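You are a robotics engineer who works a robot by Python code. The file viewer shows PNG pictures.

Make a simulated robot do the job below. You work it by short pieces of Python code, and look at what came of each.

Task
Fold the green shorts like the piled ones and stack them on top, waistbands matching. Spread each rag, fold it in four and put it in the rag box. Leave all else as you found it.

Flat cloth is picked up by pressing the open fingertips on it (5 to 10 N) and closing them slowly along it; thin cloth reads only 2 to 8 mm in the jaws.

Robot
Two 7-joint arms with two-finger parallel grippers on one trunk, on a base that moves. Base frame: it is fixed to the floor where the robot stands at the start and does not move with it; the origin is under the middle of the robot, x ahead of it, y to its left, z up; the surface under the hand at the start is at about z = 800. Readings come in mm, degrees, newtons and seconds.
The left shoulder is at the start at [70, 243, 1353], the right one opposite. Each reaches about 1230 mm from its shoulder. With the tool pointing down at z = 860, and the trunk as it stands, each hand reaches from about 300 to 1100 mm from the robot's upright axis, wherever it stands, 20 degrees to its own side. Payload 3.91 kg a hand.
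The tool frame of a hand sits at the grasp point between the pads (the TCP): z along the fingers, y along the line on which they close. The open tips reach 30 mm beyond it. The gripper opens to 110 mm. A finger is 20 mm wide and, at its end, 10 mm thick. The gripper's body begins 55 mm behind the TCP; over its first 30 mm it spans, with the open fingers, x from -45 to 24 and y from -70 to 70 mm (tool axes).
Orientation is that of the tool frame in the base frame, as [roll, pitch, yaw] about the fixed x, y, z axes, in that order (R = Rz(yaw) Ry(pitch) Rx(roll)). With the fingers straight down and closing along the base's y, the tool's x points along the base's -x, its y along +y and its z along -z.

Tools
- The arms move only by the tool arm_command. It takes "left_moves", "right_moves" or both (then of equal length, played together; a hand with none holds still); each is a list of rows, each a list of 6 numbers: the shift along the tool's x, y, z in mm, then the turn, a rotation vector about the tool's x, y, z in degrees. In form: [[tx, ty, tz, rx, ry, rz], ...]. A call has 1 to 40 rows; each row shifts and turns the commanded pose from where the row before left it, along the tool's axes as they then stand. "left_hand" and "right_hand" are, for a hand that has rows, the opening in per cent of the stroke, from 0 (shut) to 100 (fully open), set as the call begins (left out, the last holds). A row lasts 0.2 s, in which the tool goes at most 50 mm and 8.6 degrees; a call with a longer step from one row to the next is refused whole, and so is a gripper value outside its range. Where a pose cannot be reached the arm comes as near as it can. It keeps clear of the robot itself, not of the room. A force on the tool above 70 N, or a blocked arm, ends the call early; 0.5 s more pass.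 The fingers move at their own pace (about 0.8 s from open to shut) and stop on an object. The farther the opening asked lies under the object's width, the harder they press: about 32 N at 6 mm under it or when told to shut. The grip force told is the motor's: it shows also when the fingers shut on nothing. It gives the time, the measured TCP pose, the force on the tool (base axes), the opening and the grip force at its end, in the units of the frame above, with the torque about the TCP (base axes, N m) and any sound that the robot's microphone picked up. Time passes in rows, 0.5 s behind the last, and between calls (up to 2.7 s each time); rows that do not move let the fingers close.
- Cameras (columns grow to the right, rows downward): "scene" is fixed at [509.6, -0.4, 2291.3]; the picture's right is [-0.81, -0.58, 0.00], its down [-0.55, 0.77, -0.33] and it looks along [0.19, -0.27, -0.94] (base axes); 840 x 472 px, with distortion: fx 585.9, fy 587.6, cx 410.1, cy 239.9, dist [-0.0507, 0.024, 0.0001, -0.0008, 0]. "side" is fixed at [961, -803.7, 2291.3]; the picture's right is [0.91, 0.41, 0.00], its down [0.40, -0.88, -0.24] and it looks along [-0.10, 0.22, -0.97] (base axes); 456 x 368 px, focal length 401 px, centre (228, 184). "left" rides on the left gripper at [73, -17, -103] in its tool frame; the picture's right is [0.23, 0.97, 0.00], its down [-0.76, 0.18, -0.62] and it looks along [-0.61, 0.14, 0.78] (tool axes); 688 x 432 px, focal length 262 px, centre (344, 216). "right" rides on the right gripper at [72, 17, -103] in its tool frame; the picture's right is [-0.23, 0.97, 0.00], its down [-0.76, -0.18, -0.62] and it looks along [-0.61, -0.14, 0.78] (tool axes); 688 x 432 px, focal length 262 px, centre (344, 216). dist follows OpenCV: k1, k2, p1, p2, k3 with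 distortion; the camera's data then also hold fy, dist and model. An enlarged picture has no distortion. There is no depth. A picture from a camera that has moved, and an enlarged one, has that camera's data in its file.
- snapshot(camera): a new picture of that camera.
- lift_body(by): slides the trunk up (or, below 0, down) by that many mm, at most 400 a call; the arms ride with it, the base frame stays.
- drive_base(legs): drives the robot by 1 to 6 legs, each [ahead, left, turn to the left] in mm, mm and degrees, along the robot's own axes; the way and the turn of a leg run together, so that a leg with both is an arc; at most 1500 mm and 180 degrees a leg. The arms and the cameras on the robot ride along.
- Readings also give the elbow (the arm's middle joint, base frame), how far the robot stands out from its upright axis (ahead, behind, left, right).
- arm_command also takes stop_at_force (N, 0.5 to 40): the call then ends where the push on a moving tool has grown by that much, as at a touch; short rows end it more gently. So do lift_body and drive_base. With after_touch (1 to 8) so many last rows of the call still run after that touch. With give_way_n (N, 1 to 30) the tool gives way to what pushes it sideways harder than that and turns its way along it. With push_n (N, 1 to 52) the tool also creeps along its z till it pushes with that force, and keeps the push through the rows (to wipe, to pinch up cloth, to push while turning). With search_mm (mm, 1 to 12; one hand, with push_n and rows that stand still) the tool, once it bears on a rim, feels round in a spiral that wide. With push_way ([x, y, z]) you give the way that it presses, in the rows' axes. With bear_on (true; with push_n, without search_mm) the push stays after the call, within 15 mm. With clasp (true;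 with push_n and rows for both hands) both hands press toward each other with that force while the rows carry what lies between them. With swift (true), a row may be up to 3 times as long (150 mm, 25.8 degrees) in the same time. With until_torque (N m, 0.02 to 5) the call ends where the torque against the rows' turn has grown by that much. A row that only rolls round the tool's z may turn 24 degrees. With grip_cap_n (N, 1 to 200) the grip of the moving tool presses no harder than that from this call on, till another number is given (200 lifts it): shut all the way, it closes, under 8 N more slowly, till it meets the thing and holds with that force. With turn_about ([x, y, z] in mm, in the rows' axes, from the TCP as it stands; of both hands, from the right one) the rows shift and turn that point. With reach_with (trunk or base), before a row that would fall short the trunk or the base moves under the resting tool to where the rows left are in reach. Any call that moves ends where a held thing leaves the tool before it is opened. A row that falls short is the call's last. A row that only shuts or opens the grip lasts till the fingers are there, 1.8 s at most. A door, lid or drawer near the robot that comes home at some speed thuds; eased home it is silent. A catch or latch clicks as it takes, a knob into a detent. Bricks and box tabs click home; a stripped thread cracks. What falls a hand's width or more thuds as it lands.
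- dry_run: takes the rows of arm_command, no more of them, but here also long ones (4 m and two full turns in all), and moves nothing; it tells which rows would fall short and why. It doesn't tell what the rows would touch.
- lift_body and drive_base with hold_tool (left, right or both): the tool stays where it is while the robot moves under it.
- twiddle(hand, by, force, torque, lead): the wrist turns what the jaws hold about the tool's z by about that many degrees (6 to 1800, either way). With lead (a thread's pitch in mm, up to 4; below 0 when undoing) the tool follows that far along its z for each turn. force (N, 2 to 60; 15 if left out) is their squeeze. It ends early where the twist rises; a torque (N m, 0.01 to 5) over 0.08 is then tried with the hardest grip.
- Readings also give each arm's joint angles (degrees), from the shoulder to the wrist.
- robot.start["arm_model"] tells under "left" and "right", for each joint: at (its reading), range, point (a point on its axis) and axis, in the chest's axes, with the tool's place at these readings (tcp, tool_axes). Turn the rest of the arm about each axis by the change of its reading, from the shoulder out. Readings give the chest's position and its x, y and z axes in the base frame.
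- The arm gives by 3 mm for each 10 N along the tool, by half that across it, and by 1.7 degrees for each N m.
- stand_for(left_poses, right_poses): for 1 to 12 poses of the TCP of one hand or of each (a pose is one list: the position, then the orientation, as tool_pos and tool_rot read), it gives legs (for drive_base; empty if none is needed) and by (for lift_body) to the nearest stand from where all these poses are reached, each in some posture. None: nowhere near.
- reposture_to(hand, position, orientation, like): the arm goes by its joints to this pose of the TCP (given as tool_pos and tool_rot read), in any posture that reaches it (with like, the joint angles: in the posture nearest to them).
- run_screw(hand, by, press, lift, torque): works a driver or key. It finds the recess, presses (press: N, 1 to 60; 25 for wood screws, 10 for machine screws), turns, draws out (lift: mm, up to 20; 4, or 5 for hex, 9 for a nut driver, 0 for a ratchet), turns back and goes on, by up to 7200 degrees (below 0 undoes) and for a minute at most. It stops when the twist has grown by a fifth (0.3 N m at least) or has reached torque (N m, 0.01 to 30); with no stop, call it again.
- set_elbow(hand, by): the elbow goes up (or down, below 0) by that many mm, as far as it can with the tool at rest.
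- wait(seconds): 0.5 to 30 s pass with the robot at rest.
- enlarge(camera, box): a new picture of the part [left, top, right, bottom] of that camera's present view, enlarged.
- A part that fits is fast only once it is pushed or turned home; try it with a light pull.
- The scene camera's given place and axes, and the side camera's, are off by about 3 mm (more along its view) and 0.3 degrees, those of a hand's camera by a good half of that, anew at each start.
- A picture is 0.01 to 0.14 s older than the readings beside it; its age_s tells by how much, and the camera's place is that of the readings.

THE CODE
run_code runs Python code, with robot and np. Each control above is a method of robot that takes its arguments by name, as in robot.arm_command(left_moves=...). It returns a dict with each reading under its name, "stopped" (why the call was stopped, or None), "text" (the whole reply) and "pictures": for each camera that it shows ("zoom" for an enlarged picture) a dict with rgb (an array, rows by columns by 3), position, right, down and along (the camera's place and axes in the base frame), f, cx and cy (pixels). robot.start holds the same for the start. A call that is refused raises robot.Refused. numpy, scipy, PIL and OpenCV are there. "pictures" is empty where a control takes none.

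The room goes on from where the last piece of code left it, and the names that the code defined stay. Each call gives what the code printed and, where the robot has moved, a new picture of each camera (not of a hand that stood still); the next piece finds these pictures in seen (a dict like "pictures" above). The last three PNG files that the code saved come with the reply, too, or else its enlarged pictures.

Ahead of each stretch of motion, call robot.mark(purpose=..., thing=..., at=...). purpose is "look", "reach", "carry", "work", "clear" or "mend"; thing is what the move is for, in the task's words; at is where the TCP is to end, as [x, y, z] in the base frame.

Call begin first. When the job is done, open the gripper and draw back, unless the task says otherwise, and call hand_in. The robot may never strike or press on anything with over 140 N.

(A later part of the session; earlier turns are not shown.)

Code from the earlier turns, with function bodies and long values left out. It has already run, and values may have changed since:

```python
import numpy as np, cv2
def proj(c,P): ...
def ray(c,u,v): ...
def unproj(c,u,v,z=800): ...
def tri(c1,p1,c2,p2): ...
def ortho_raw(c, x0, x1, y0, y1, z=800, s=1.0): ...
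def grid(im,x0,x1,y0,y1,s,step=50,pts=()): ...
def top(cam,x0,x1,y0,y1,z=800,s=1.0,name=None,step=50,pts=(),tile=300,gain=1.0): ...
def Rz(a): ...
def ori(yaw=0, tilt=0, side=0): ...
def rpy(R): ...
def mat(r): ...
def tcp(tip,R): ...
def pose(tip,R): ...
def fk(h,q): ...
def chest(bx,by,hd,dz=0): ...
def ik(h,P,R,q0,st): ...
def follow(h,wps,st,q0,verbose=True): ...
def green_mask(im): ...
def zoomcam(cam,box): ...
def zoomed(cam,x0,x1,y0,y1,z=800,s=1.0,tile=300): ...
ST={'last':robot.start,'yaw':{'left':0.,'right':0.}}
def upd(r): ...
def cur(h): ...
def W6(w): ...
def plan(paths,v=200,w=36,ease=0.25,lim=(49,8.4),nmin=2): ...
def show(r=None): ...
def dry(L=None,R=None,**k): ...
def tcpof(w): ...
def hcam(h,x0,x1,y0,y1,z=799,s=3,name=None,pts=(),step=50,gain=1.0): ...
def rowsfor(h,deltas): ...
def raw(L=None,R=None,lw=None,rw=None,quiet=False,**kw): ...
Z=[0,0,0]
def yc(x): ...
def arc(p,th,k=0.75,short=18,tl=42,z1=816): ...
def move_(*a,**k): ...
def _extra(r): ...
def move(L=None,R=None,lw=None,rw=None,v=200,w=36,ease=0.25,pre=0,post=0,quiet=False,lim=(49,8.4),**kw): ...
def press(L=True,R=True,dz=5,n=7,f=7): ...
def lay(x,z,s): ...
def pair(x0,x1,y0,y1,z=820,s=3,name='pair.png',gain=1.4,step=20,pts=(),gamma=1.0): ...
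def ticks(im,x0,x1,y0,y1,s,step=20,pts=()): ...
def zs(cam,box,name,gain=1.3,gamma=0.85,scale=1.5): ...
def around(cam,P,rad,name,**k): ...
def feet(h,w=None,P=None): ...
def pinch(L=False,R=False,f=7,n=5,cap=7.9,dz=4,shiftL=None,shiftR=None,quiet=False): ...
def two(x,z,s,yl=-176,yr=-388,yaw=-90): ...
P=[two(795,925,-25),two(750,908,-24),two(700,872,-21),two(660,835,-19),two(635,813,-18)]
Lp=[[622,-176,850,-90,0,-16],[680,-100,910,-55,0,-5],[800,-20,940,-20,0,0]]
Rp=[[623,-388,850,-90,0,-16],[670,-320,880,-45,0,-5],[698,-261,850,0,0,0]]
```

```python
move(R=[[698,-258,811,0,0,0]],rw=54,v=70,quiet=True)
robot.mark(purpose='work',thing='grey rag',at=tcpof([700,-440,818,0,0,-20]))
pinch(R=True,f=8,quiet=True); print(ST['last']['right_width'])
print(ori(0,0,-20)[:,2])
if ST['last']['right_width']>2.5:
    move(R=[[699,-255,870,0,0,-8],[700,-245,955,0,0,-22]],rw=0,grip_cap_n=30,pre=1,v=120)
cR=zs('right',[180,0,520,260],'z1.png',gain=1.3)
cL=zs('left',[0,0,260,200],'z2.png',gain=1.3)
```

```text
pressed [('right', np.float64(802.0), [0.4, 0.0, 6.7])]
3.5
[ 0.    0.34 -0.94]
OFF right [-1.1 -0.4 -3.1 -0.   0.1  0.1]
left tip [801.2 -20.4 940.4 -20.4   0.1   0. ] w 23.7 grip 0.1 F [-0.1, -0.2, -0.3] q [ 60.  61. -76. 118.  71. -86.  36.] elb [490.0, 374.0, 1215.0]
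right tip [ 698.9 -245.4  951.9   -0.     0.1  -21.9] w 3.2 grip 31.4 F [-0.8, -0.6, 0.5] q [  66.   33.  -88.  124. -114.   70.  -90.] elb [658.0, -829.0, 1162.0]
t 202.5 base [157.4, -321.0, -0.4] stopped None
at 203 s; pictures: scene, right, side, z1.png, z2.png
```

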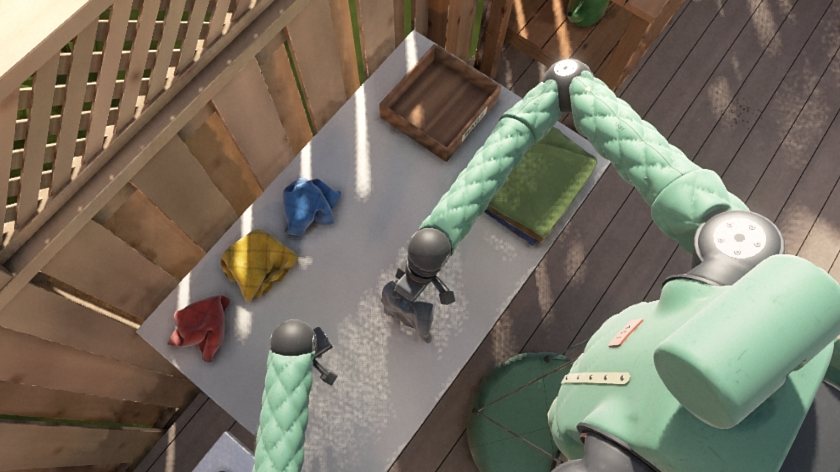

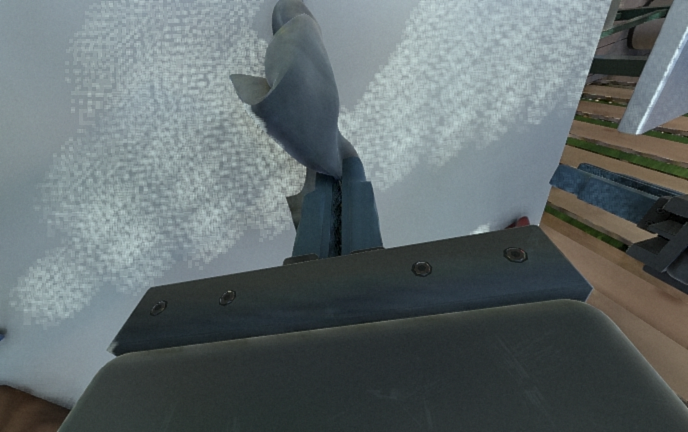

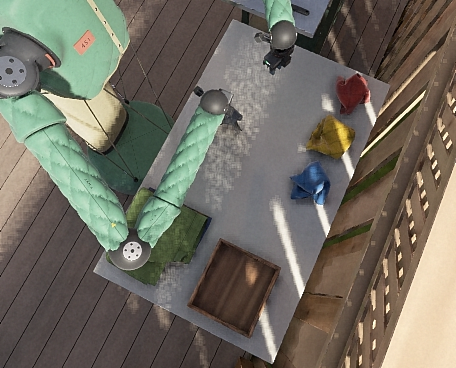

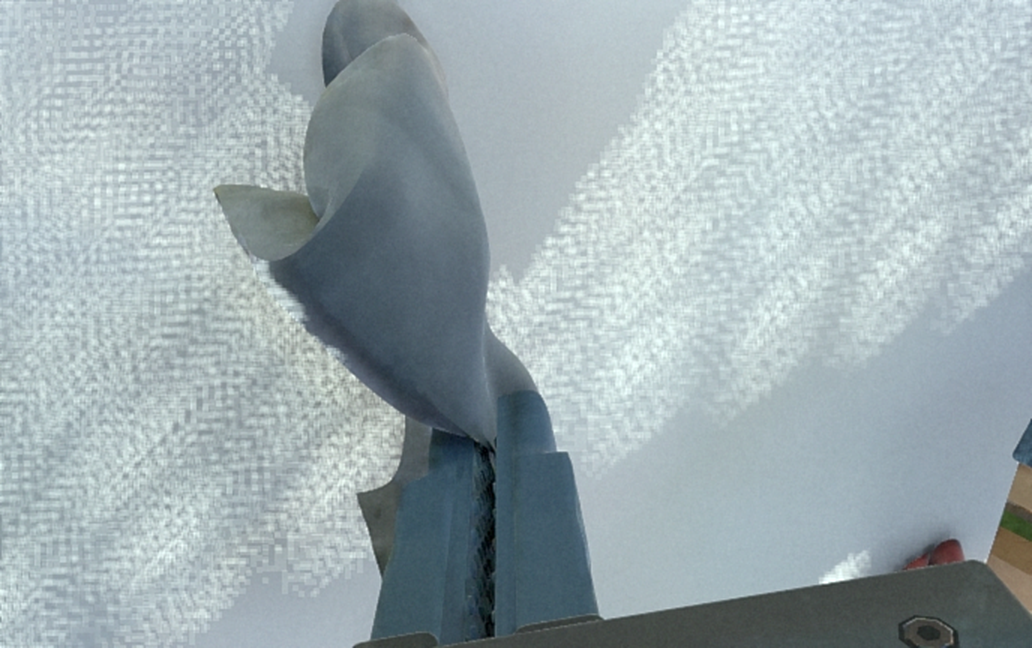

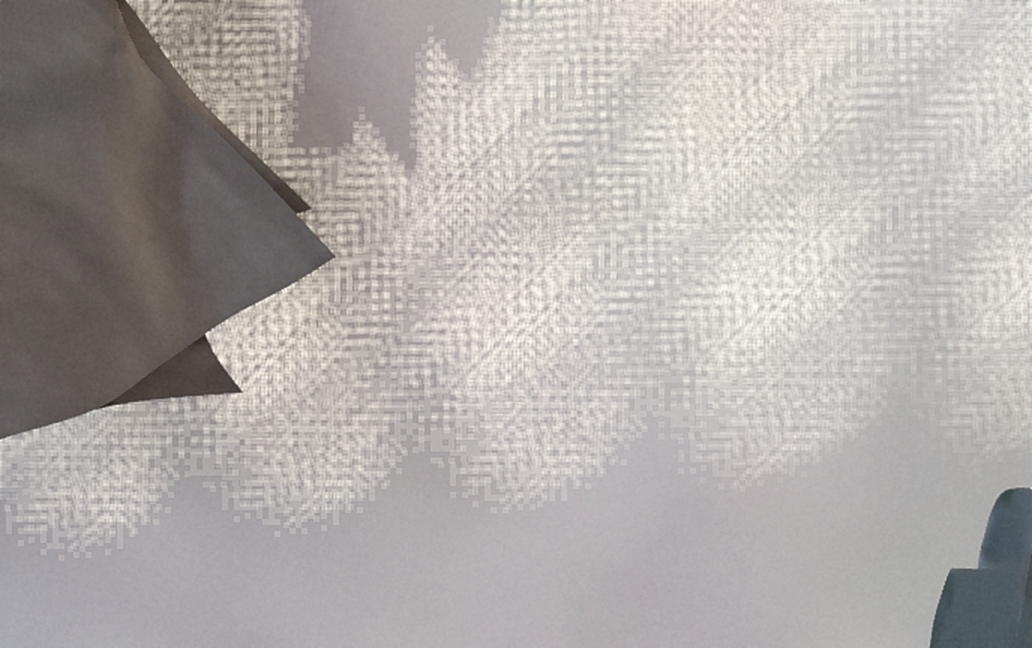

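```python
cC=zs('scene',[365,265,455,355],'z1.png',gain=1.5,scale=1.5)
cL=zs('left',[0,0,130,130],'z2.png',gain=1.3,scale=1.2)
```

```text
at 203 s; pictures: z1.png, z2.png
```

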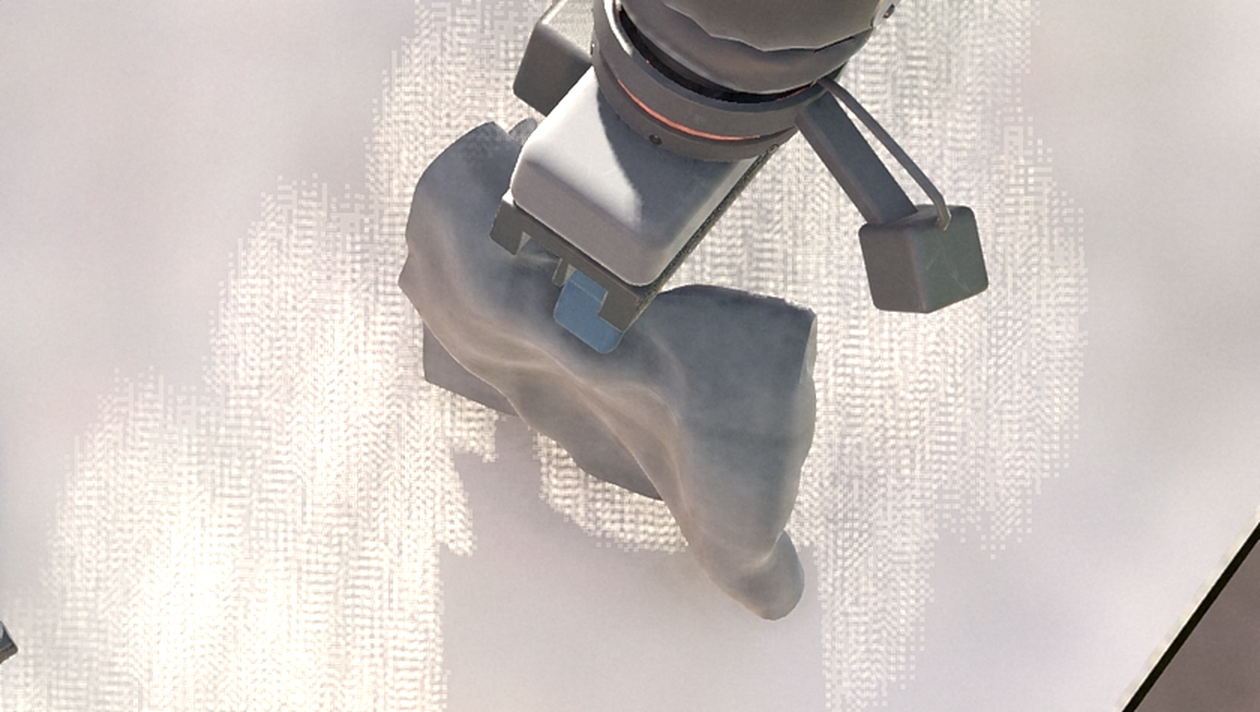

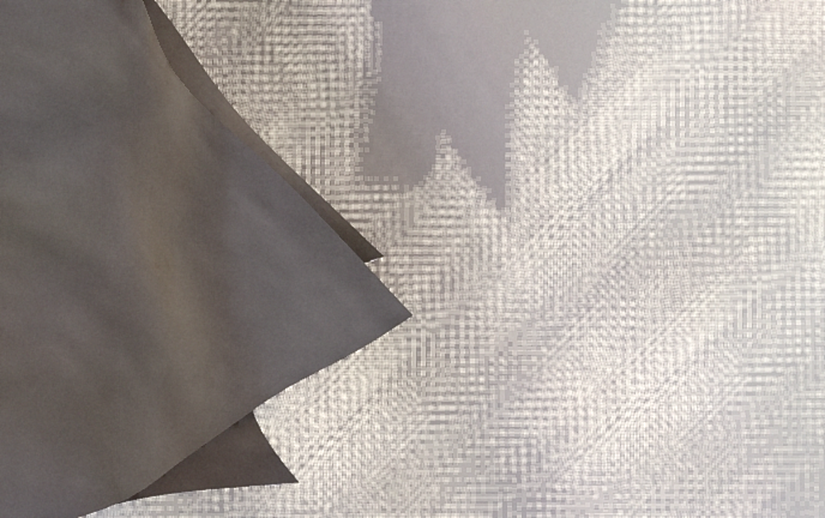

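```python
Rp=[[702,-265,925,0,0,-23],[704,-310,906,0,0,-25],[706,-365,868,0,0,-28],[708,-405,835,0,0,-30],[710,-430,819,0,0,-30]]
move(R=Rp,v=110)
pair(590,830,-500,-240,z=808,s=2.9,name='pair.png',gain=1.5,gamma=0.8)
cR=zs('right',[240,0,620,260],'z1.png',gain=1.3)
```

```text
left tip [801.2 -20.9 940.5 -20.4   0.1   0. ] w 23.7 grip 0.2 F [0.2, -0.2, -0.4] q [ 60.  61. -76. 118.  71. -86.  36.] elb [490.0, 374.0, 1215.0]
right tip [ 711.1 -429.6  819.     0.1   -0.2  -30.1] w 3.2 grip 32.4 F [-0.6, -0.1, 1.4] q [  56.   54.  -91.  120. -110.   48. -116.] elb [511.0, -980.0, 1157.0]
t 206.3 base [157.4, -321.0, -0.4] stopped None
at 206 s; pictures: scene, right, side, pair.png, z1.png
```

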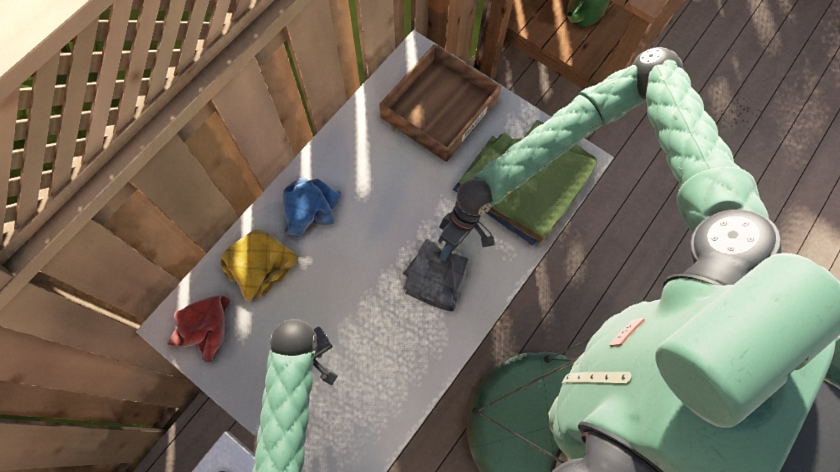

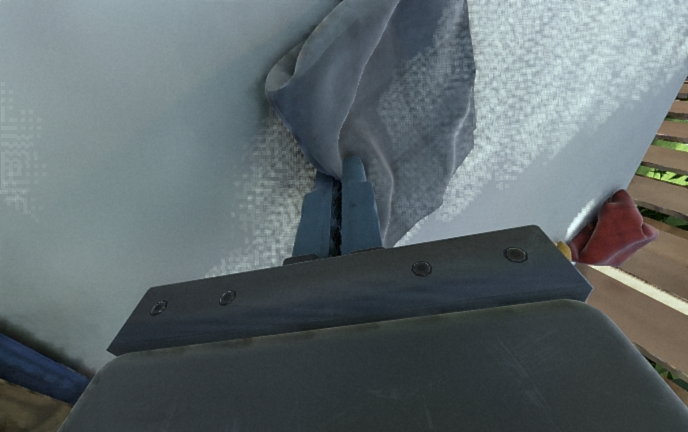

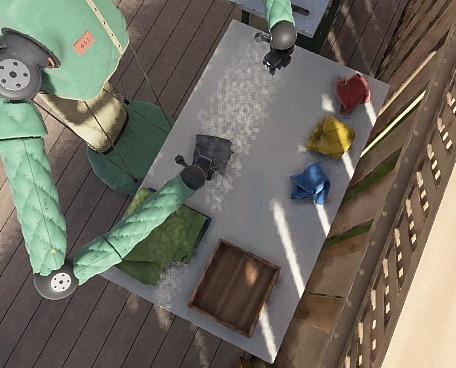

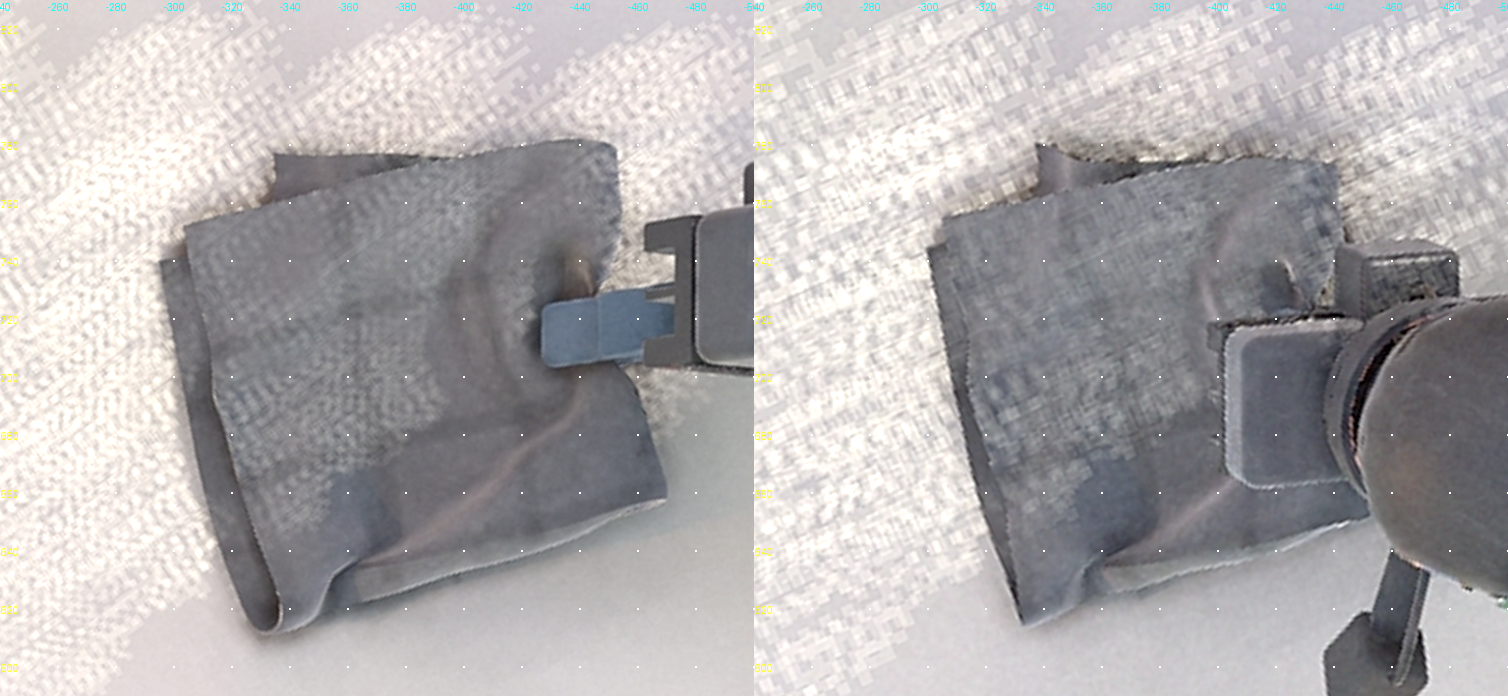

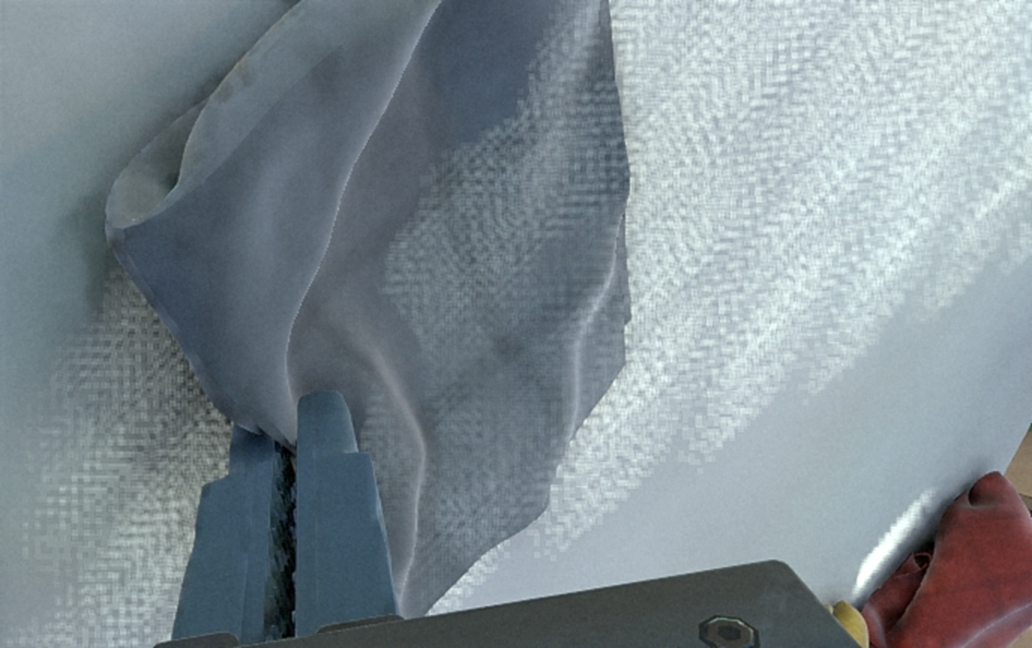

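```python
for uv in [(412,315),(382,258),(298,482)]:
    print([unproj(cL,*uv,z).round() for z in (850,830,810)])
print([unproj(cC,425,378,z).round() for z in (850,830,810)])
c=zs('scene',[395,245,480,320],'z1.png',gain=1.6,scale=1.5)
c=zs('right',[240,0,420,110],'z2.png',gain=1.4)
```

```text
[array([ 746., -200.,  850.]), array([ 748., -217.,  830.]), array([ 750., -234.,  810.])]
[array([ 737., -199.,  850.]), array([ 737., -215.,  830.]), array([ 738., -232.,  810.])]
[array([ 772., -246.,  850.]), array([ 777., -267.,  830.]), array([ 781., -288.,  810.])]
[array([ 747., -216.,  850.]), array([ 750., -219.,  830.]), array([ 754., -222.,  810.])]
at 206 s; pictures: z1.png, z2.png
```

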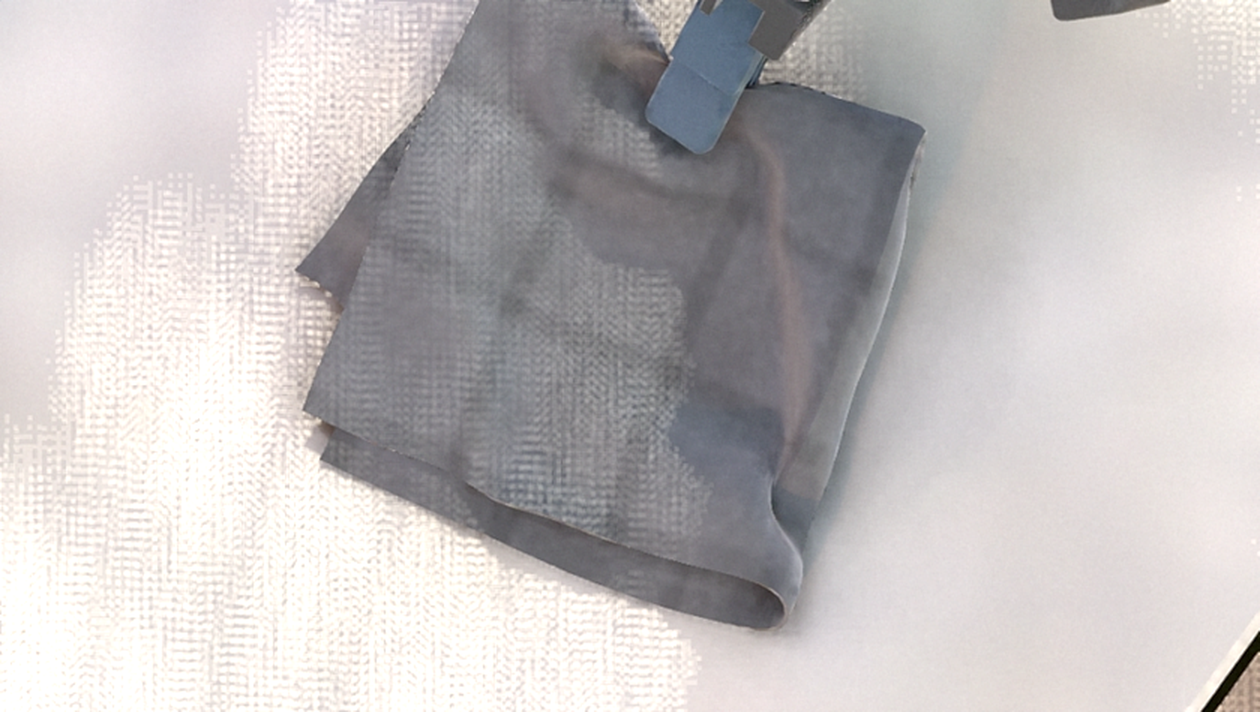

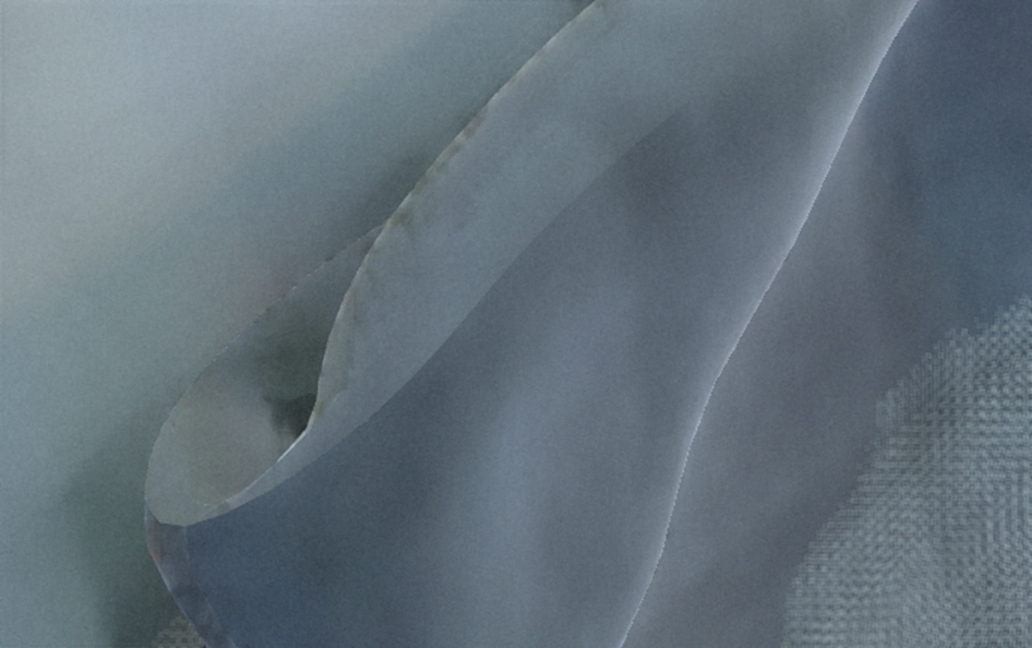

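```python
robot.mark(purpose='mend',thing='grey rag',at=tcpof([730,-225,820,0,0,22]))
Rp=[[715,-440,885,0,0,-12],[720,-460,935,0,0,8],[722,-430,917,0,0,16],[725,-335,908,0,0,20],[728,-280,872,0,0,22],[730,-245,838,0,0,22],[730,-222,820,0,0,22]]
dry(R=Rp,v=130)
move(R=Rp,v=130)
pair(600,850,-420,-160,z=808,s=2.9,name='pair.png',gain=1.5,gamma=0.8)
cR=zs('right',[100,0,480,260],'z1.png',gain=1.3)
```

```text
17 every row is in reach
left tip [801.2 -20.4 940.3 -20.4   0.1   0. ] w 23.7 grip 0.0 F [-0.1, -0.2, -0.4] q [ 60.  61. -76. 119.  71. -86.  37.] elb [491.0, 374.0, 1214.0]
right tip [ 730.6 -221.3  819.9   -0.1    0.    21.8] w 3.2 grip 32.0 F [0.3, -0.6, -0.3] q [  70.   10. -105.  100. -112.   98.  -85.] elb [730.0, -626.0, 1163.0]
t 210.2 base [157.4, -321.0, -0.4] stopped None
at 210 s; pictures: scene, right, side, pair.png, z1.png
```

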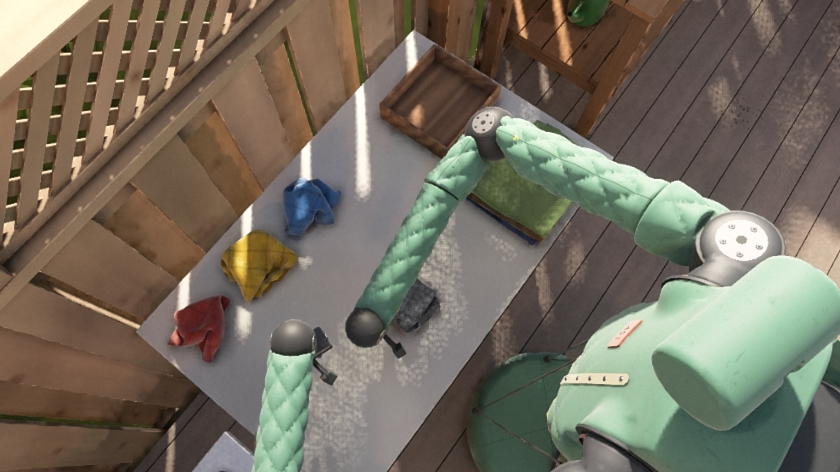

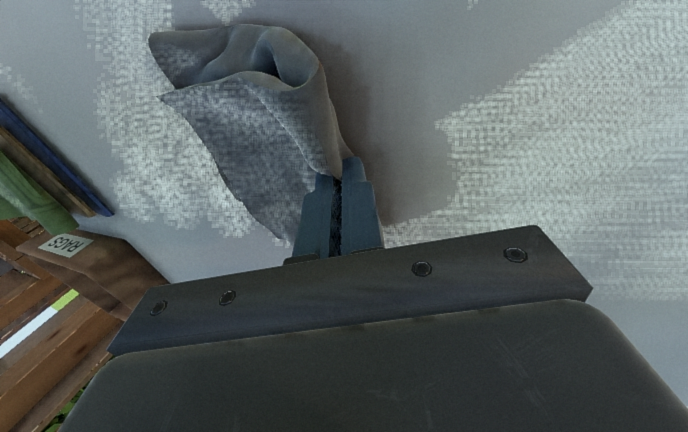

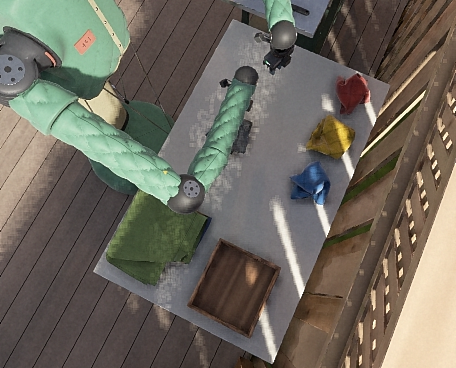

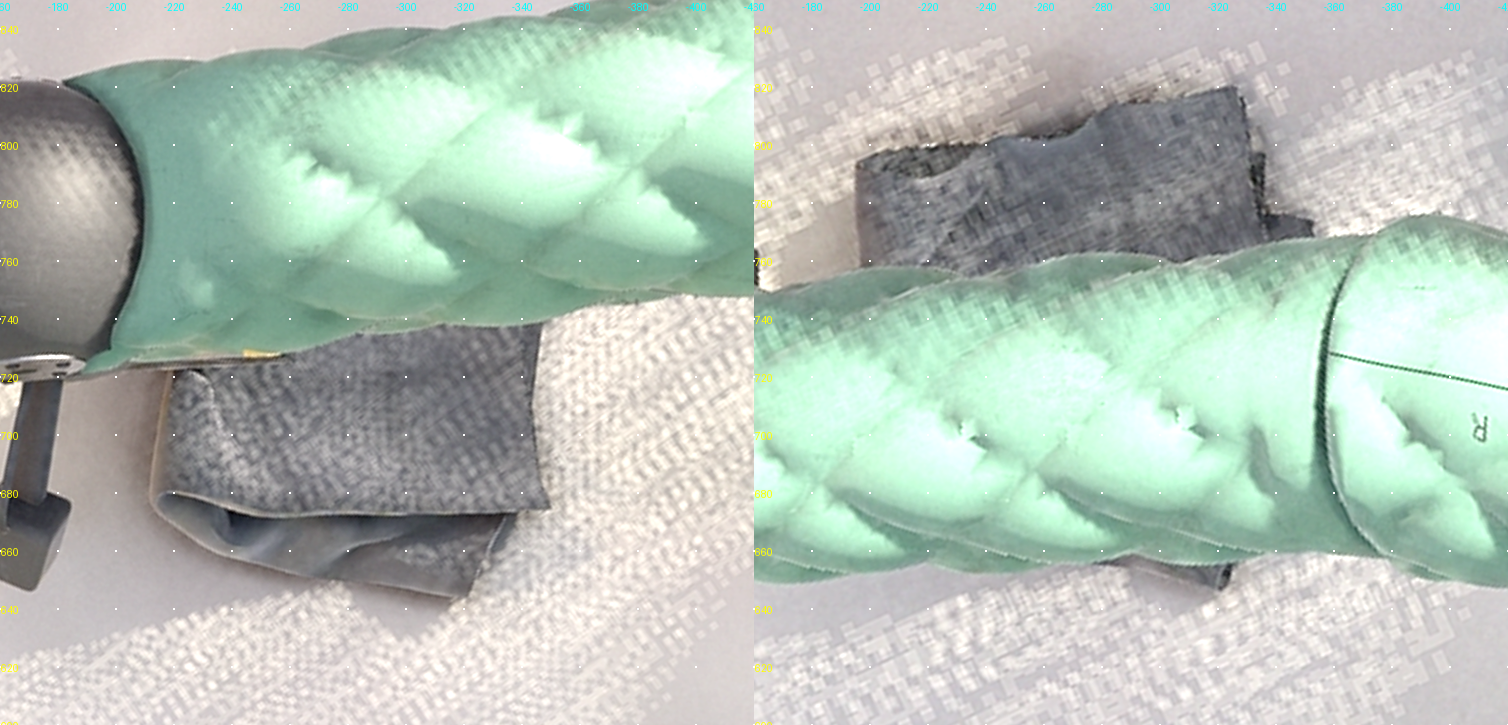

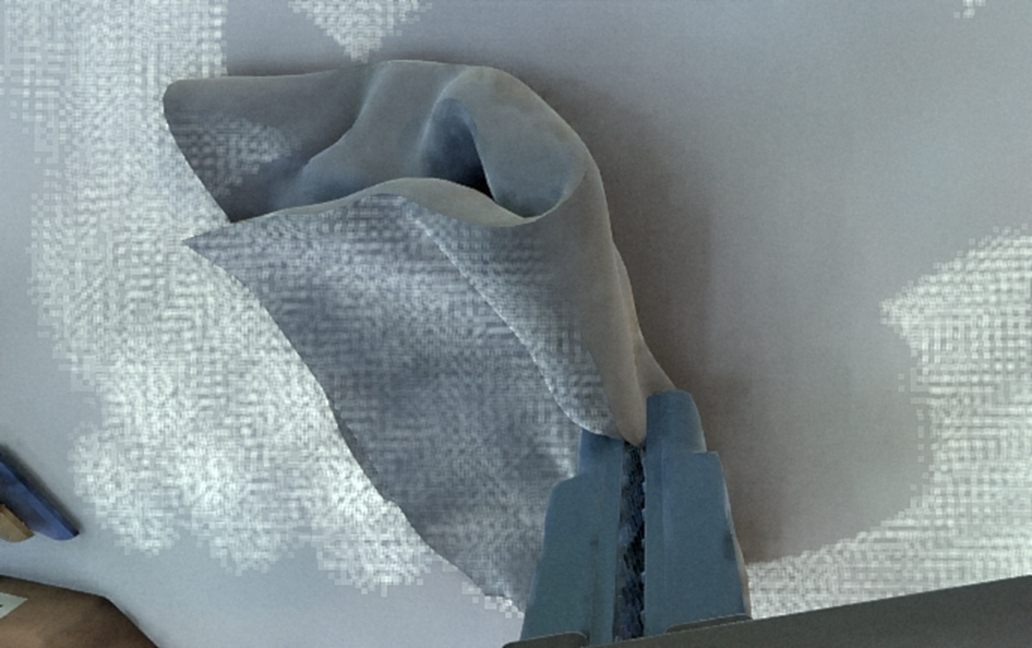

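```python
robot.mark(purpose='clear',thing='grey rag',at=tcpof([730,-400,930,0,0,0]))
move(R=[[730,-208,855,0,0,20],[730,-280,915,0,0,5],[720,-430,930,0,0,-10]],rw=24,pre=2,v=170)
pair(600,860,-400,-150,z=808,s=2.9,name='pair.png',gain=1.5,gamma=0.8)
cR=zs('right',[360,0,688,240],'z1.png',gain=1.3)
```

```text
left tip [801.2 -20.5 940.2 -20.4   0.2   0.1] w 23.7 grip 0.1 F [0.0, -0.4, -0.3] q [ 60.  61. -76. 118.  71. -86.  36.] elb [490.0, 375.0, 1214.0]
right tip [ 720.4 -430.   930.4    0.1    0.1  -10.1] w 24.0 grip 0.0 F [-0.3, -0.4, 0.3] q [  69.   49.  -92.  127. -110.   74. -102.] elb [583.0, -949.0, 1217.0]
t 213.3 base [157.4, -321.0, -0.4] stopped None
at 213 s; pictures: scene, right, side, pair.png, z1.png
```

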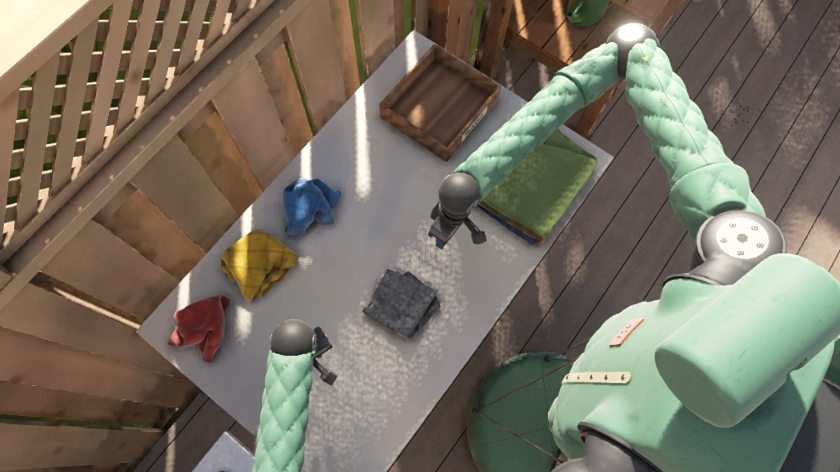

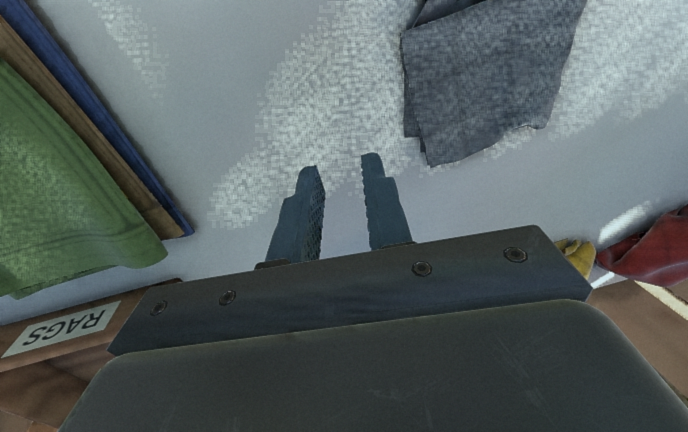

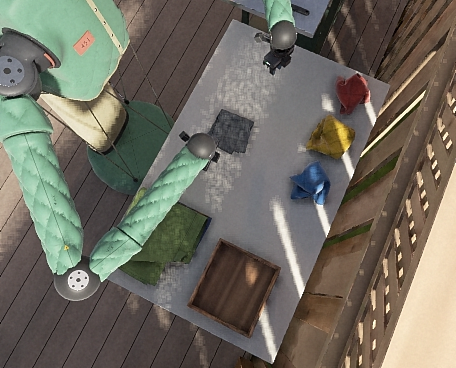

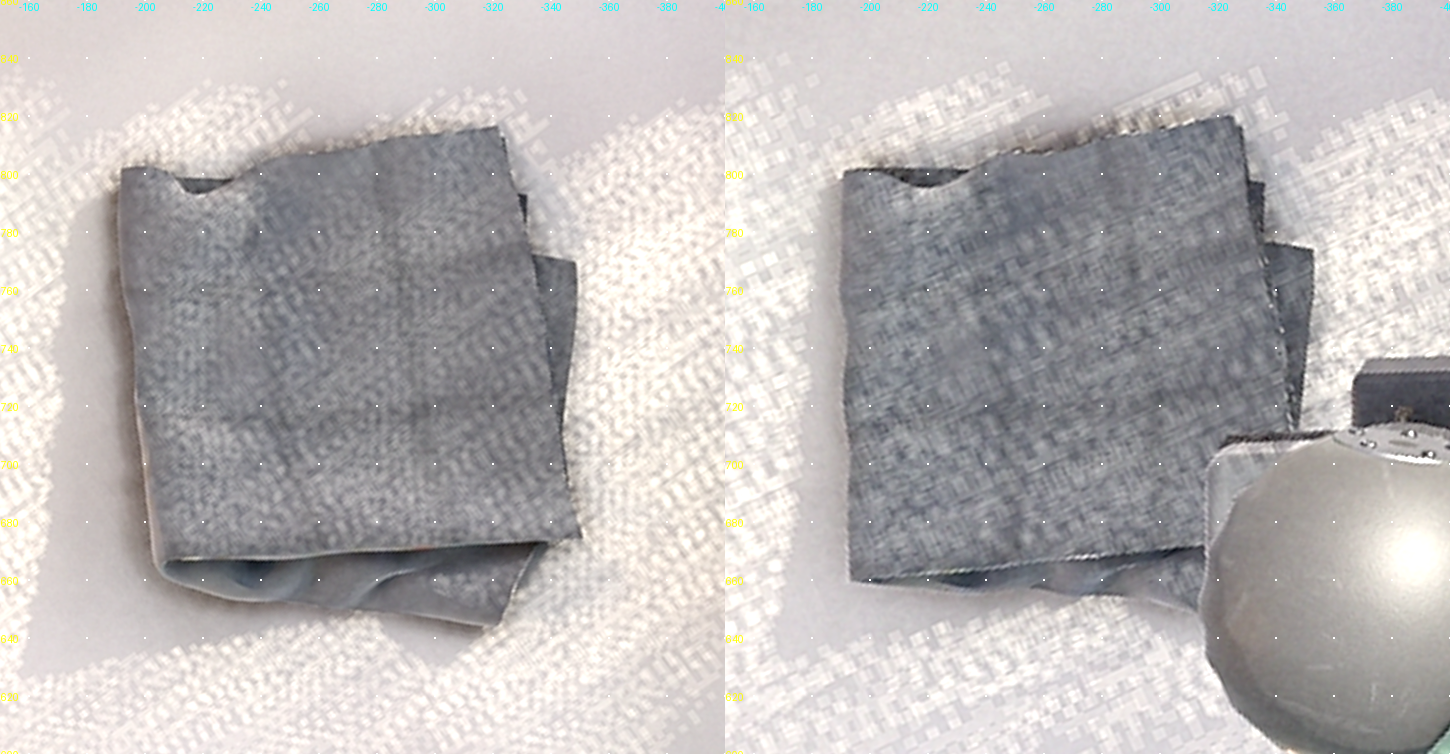

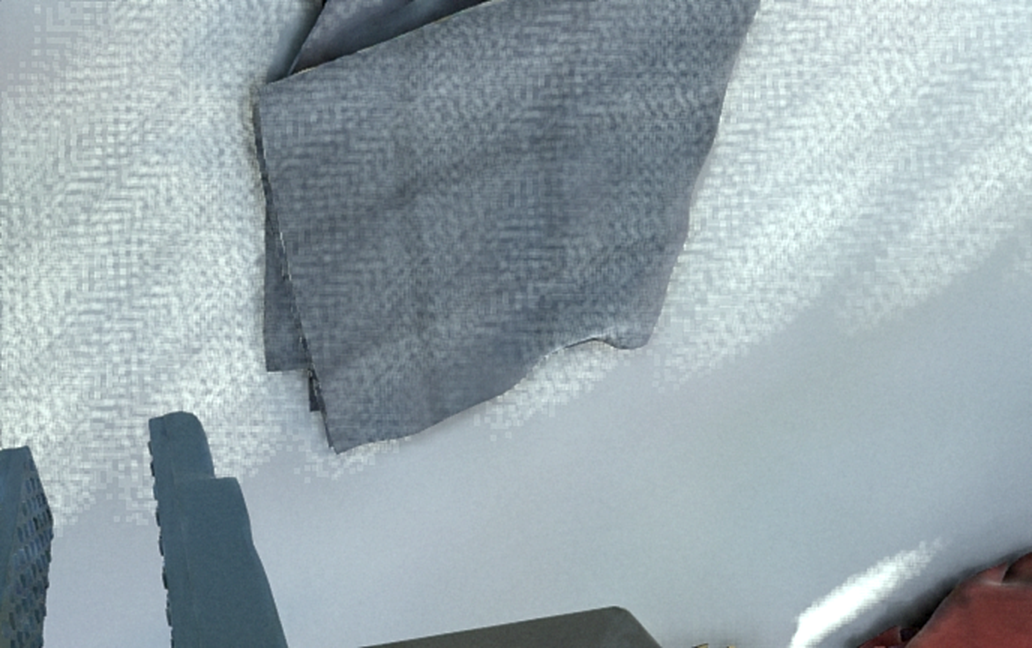

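```python
robot.mark(purpose='work',thing='grey rag',at=tcpof([803,-282,802,0,0,0]))
move(R=[[815,-320,880,0,0,0],[838,-280,825,0,0,0],[836,-280,802.5,0,0,0]],rw=50,v=150,quiet=True)
move(R=[[803,-283,802.5,0,0,0],[806,-283,835,0,0,0]],v=45)
pair(600,860,-400,-150,z=808,s=2.9,name='pair.png',gain=1.5,gamma=0.8)
hcam('right',680,860,-400,-160,z=805,s=3.5,step=20,gain=1.3);
```

```text
left tip [801.1 -20.3 940.2 -20.4   0.1   0.1] w 23.7 grip 0.0 F [0.0, -0.3, -0.2] q [ 60.  61. -76. 119.  71. -86.  36.] elb [490.0, 374.0, 1215.0]
right tip [ 806.3 -283.2  835.    -0.3   -0.2    0.1] w 50.2 grip 0.1 F [-0.8, -0.7, 0.5] q [  68.   25.  -97.  104. -114.   80.  -98.] elb [693.0, -764.0, 1165.0]
t 218.0 base [157.4, -321.0, -0.4] stopped None
at 218 s; pictures: scene, right, side, pair.png, h_right.png
```

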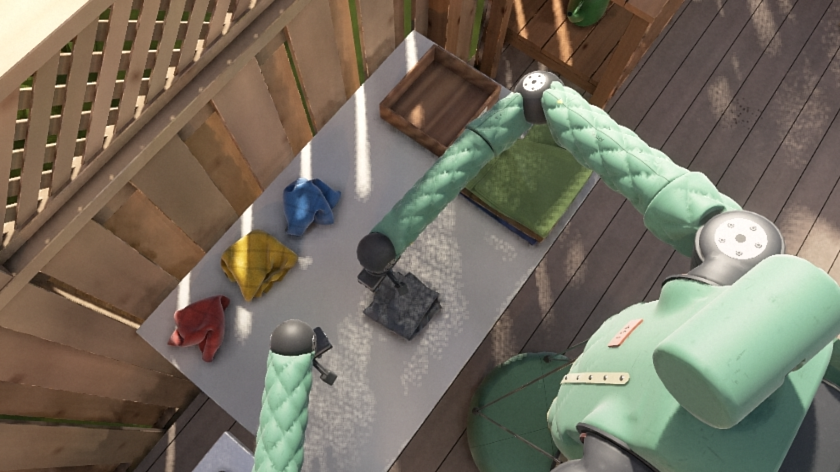

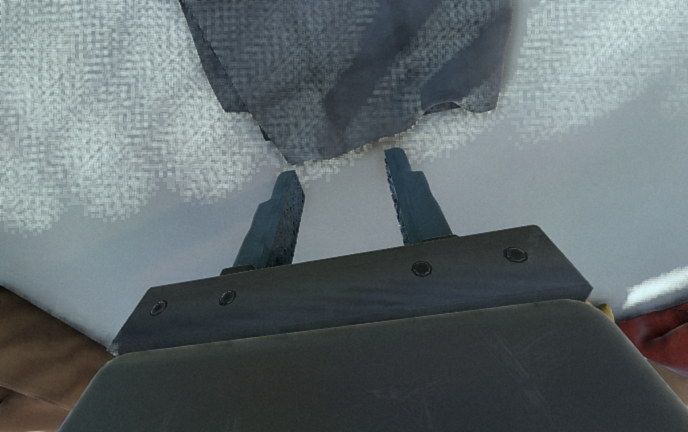

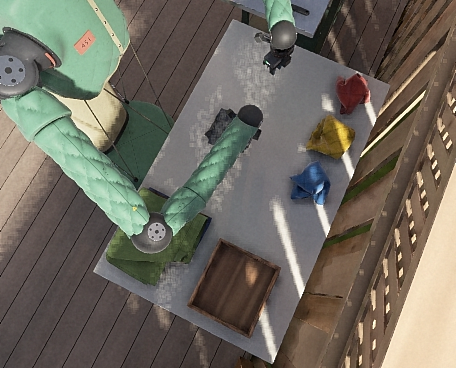

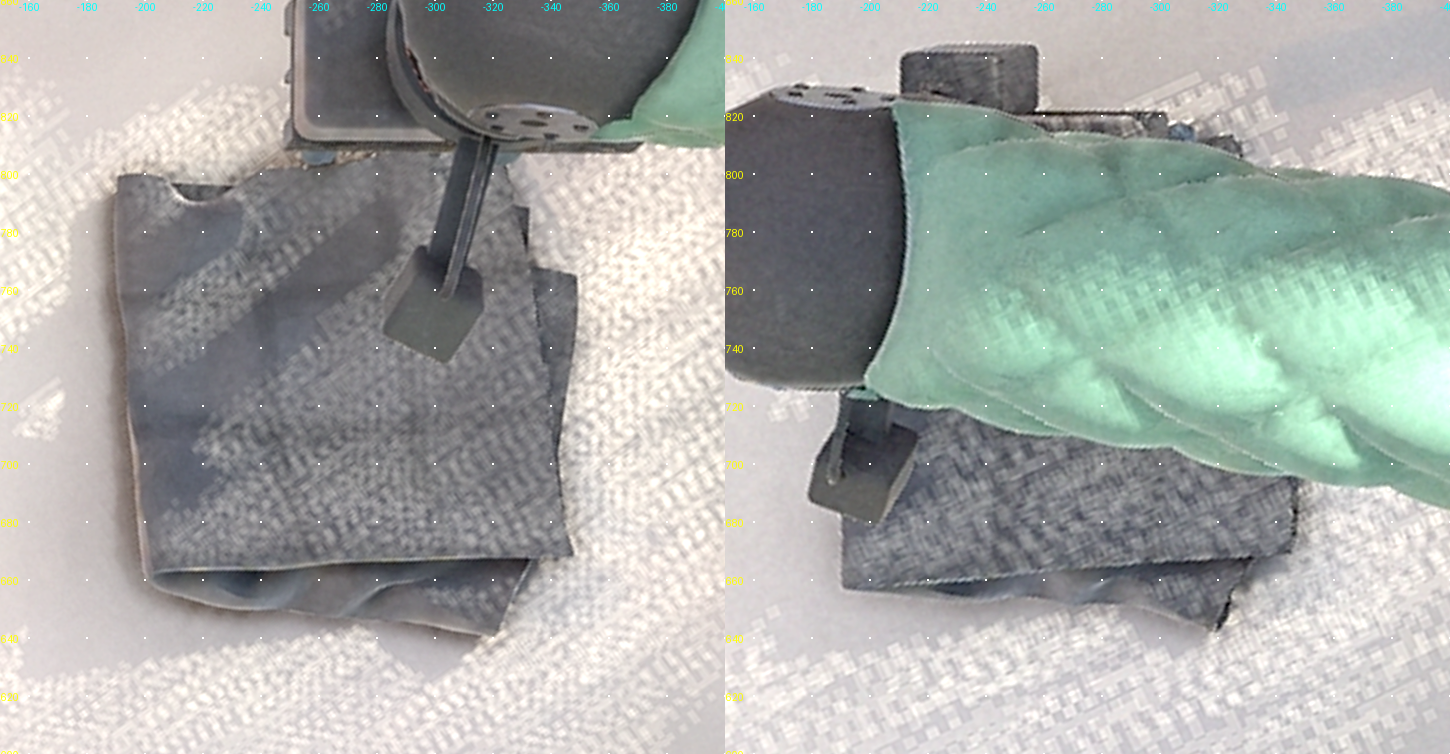

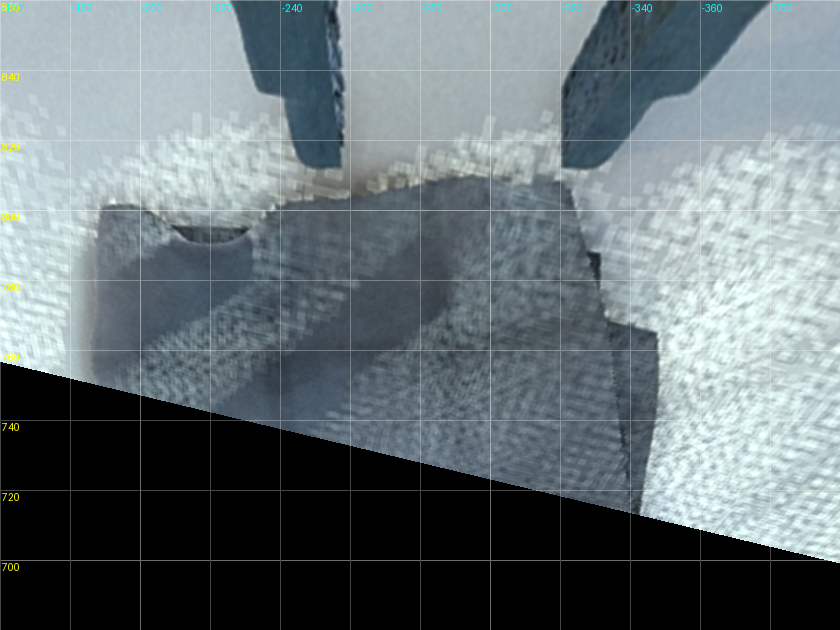

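```python
robot.mark(purpose='mend',thing='grey rag',at=tcpof([717,-347,802,-90,0,0]))
move(R=[[745,-330,845,-55,0,0],[718,-347,825,-88,0,0.6],[717,-347,808,-90,0,0.6]],rw=70,v=120,w=40,quiet=True)
t0=np.array(ST['last']['right_torque'])
r=raw(R=[[0,0,-3]]+[Z]*6,push_n=8); print(np.array(r['right_torque'])-t0)
hcam('right',620,830,-400,-200,z=803,s=4,step=20,gain=1.3,pts=feet('right'));
```

```text
left tip [801.1 -20.3 940.4 -20.4   0.1   0. ] w 23.7 grip 0.1 F [0.0, -0.2, -0.1] q [ 60.  61. -76. 118.  71. -86.  36.] elb [490.0, 374.0, 1215.0]
right tip [ 716.6 -346.1  802.4  -89.6    0.2    1.1] w 70.1 grip 0.0 F [1.3, -1.4, 8.7] q [  53.   34.  -87.  115. -124.   87.  -10.] elb [604.0, -835.0, 1076.0]
t 224.0 base [157.4, -321.0, -0.4] stopped None
[0.03 0.21 0.01]
at 224 s; pictures: scene, right, side, h_right.png
```

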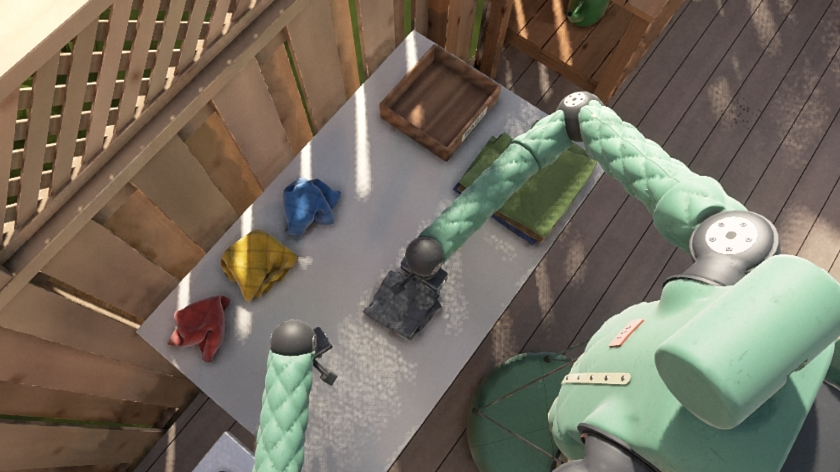

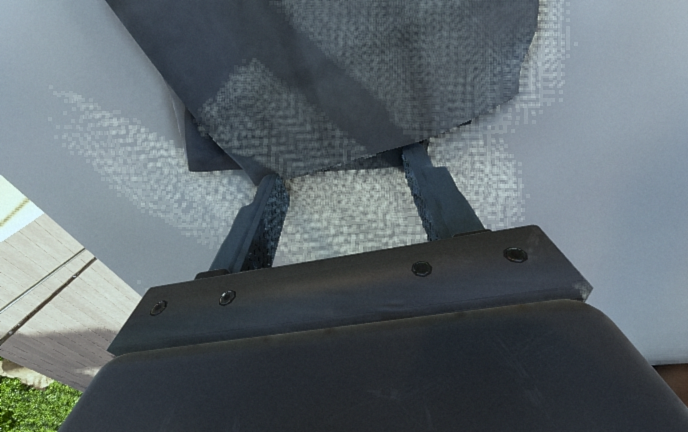

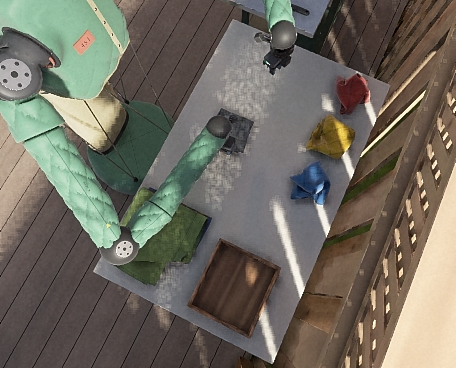

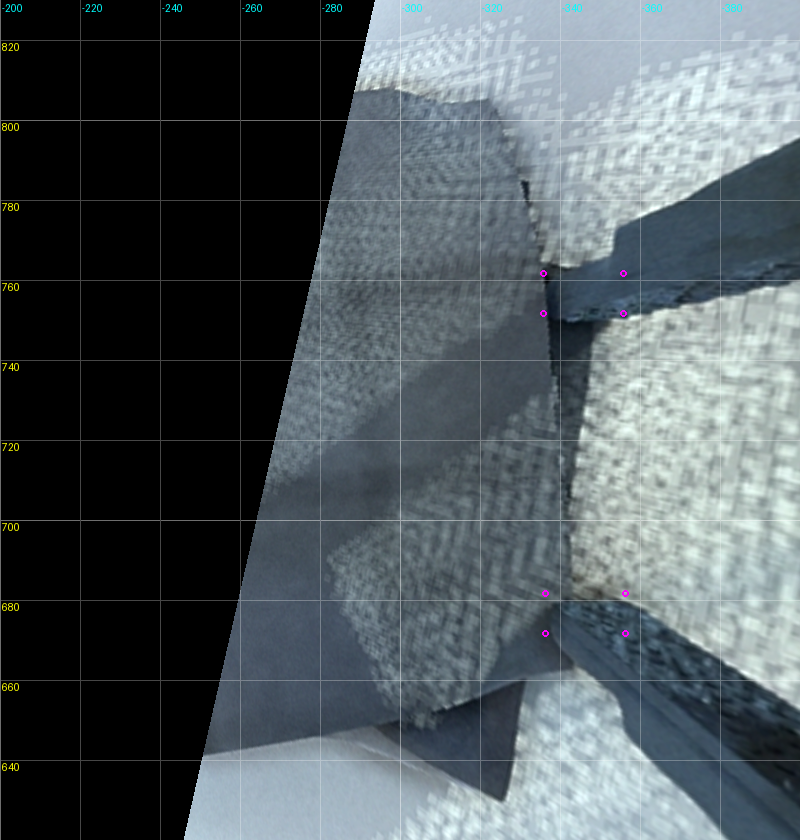

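```python
r=raw(R=[Z]*3,rw=96,push_n=9,quiet=True)
move(R=[[718,-352,835,-88,0,0],[722,-345,870,-70,0,0]],v=100)
pair(600,860,-400,-150,z=808,s=2.9,name='pair.png',gain=1.5,gamma=0.8)
hcam('right',610,840,-400,-170,z=806,s=3.6,step=20,gain=1.3);
```

```text
OFF right [-0.4 -0.9 -3.1 -0.2  0.3 -0.1]
left tip [801.1 -20.6 940.5 -20.4   0.1   0. ] w 23.7 grip 0.0 F [0.0, -0.1, -0.4] q [ 60.  61. -76. 118.  71. -86.  36.] elb [490.0, 374.0, 1215.0]
right tip [ 721.6 -345.9  866.9  -70.2    0.3   -0.1] w 96.0 grip 0.0 F [-0.8, -0.5, 0.3] q [  59.   34.  -87.  119. -120.   89.  -26.] elb [627.0, -842.0, 1118.0]
t 226.9 base [157.4, -321.0, -0.4] stopped None
at 227 s; pictures: scene, right, side, pair.png, h_right.png
```

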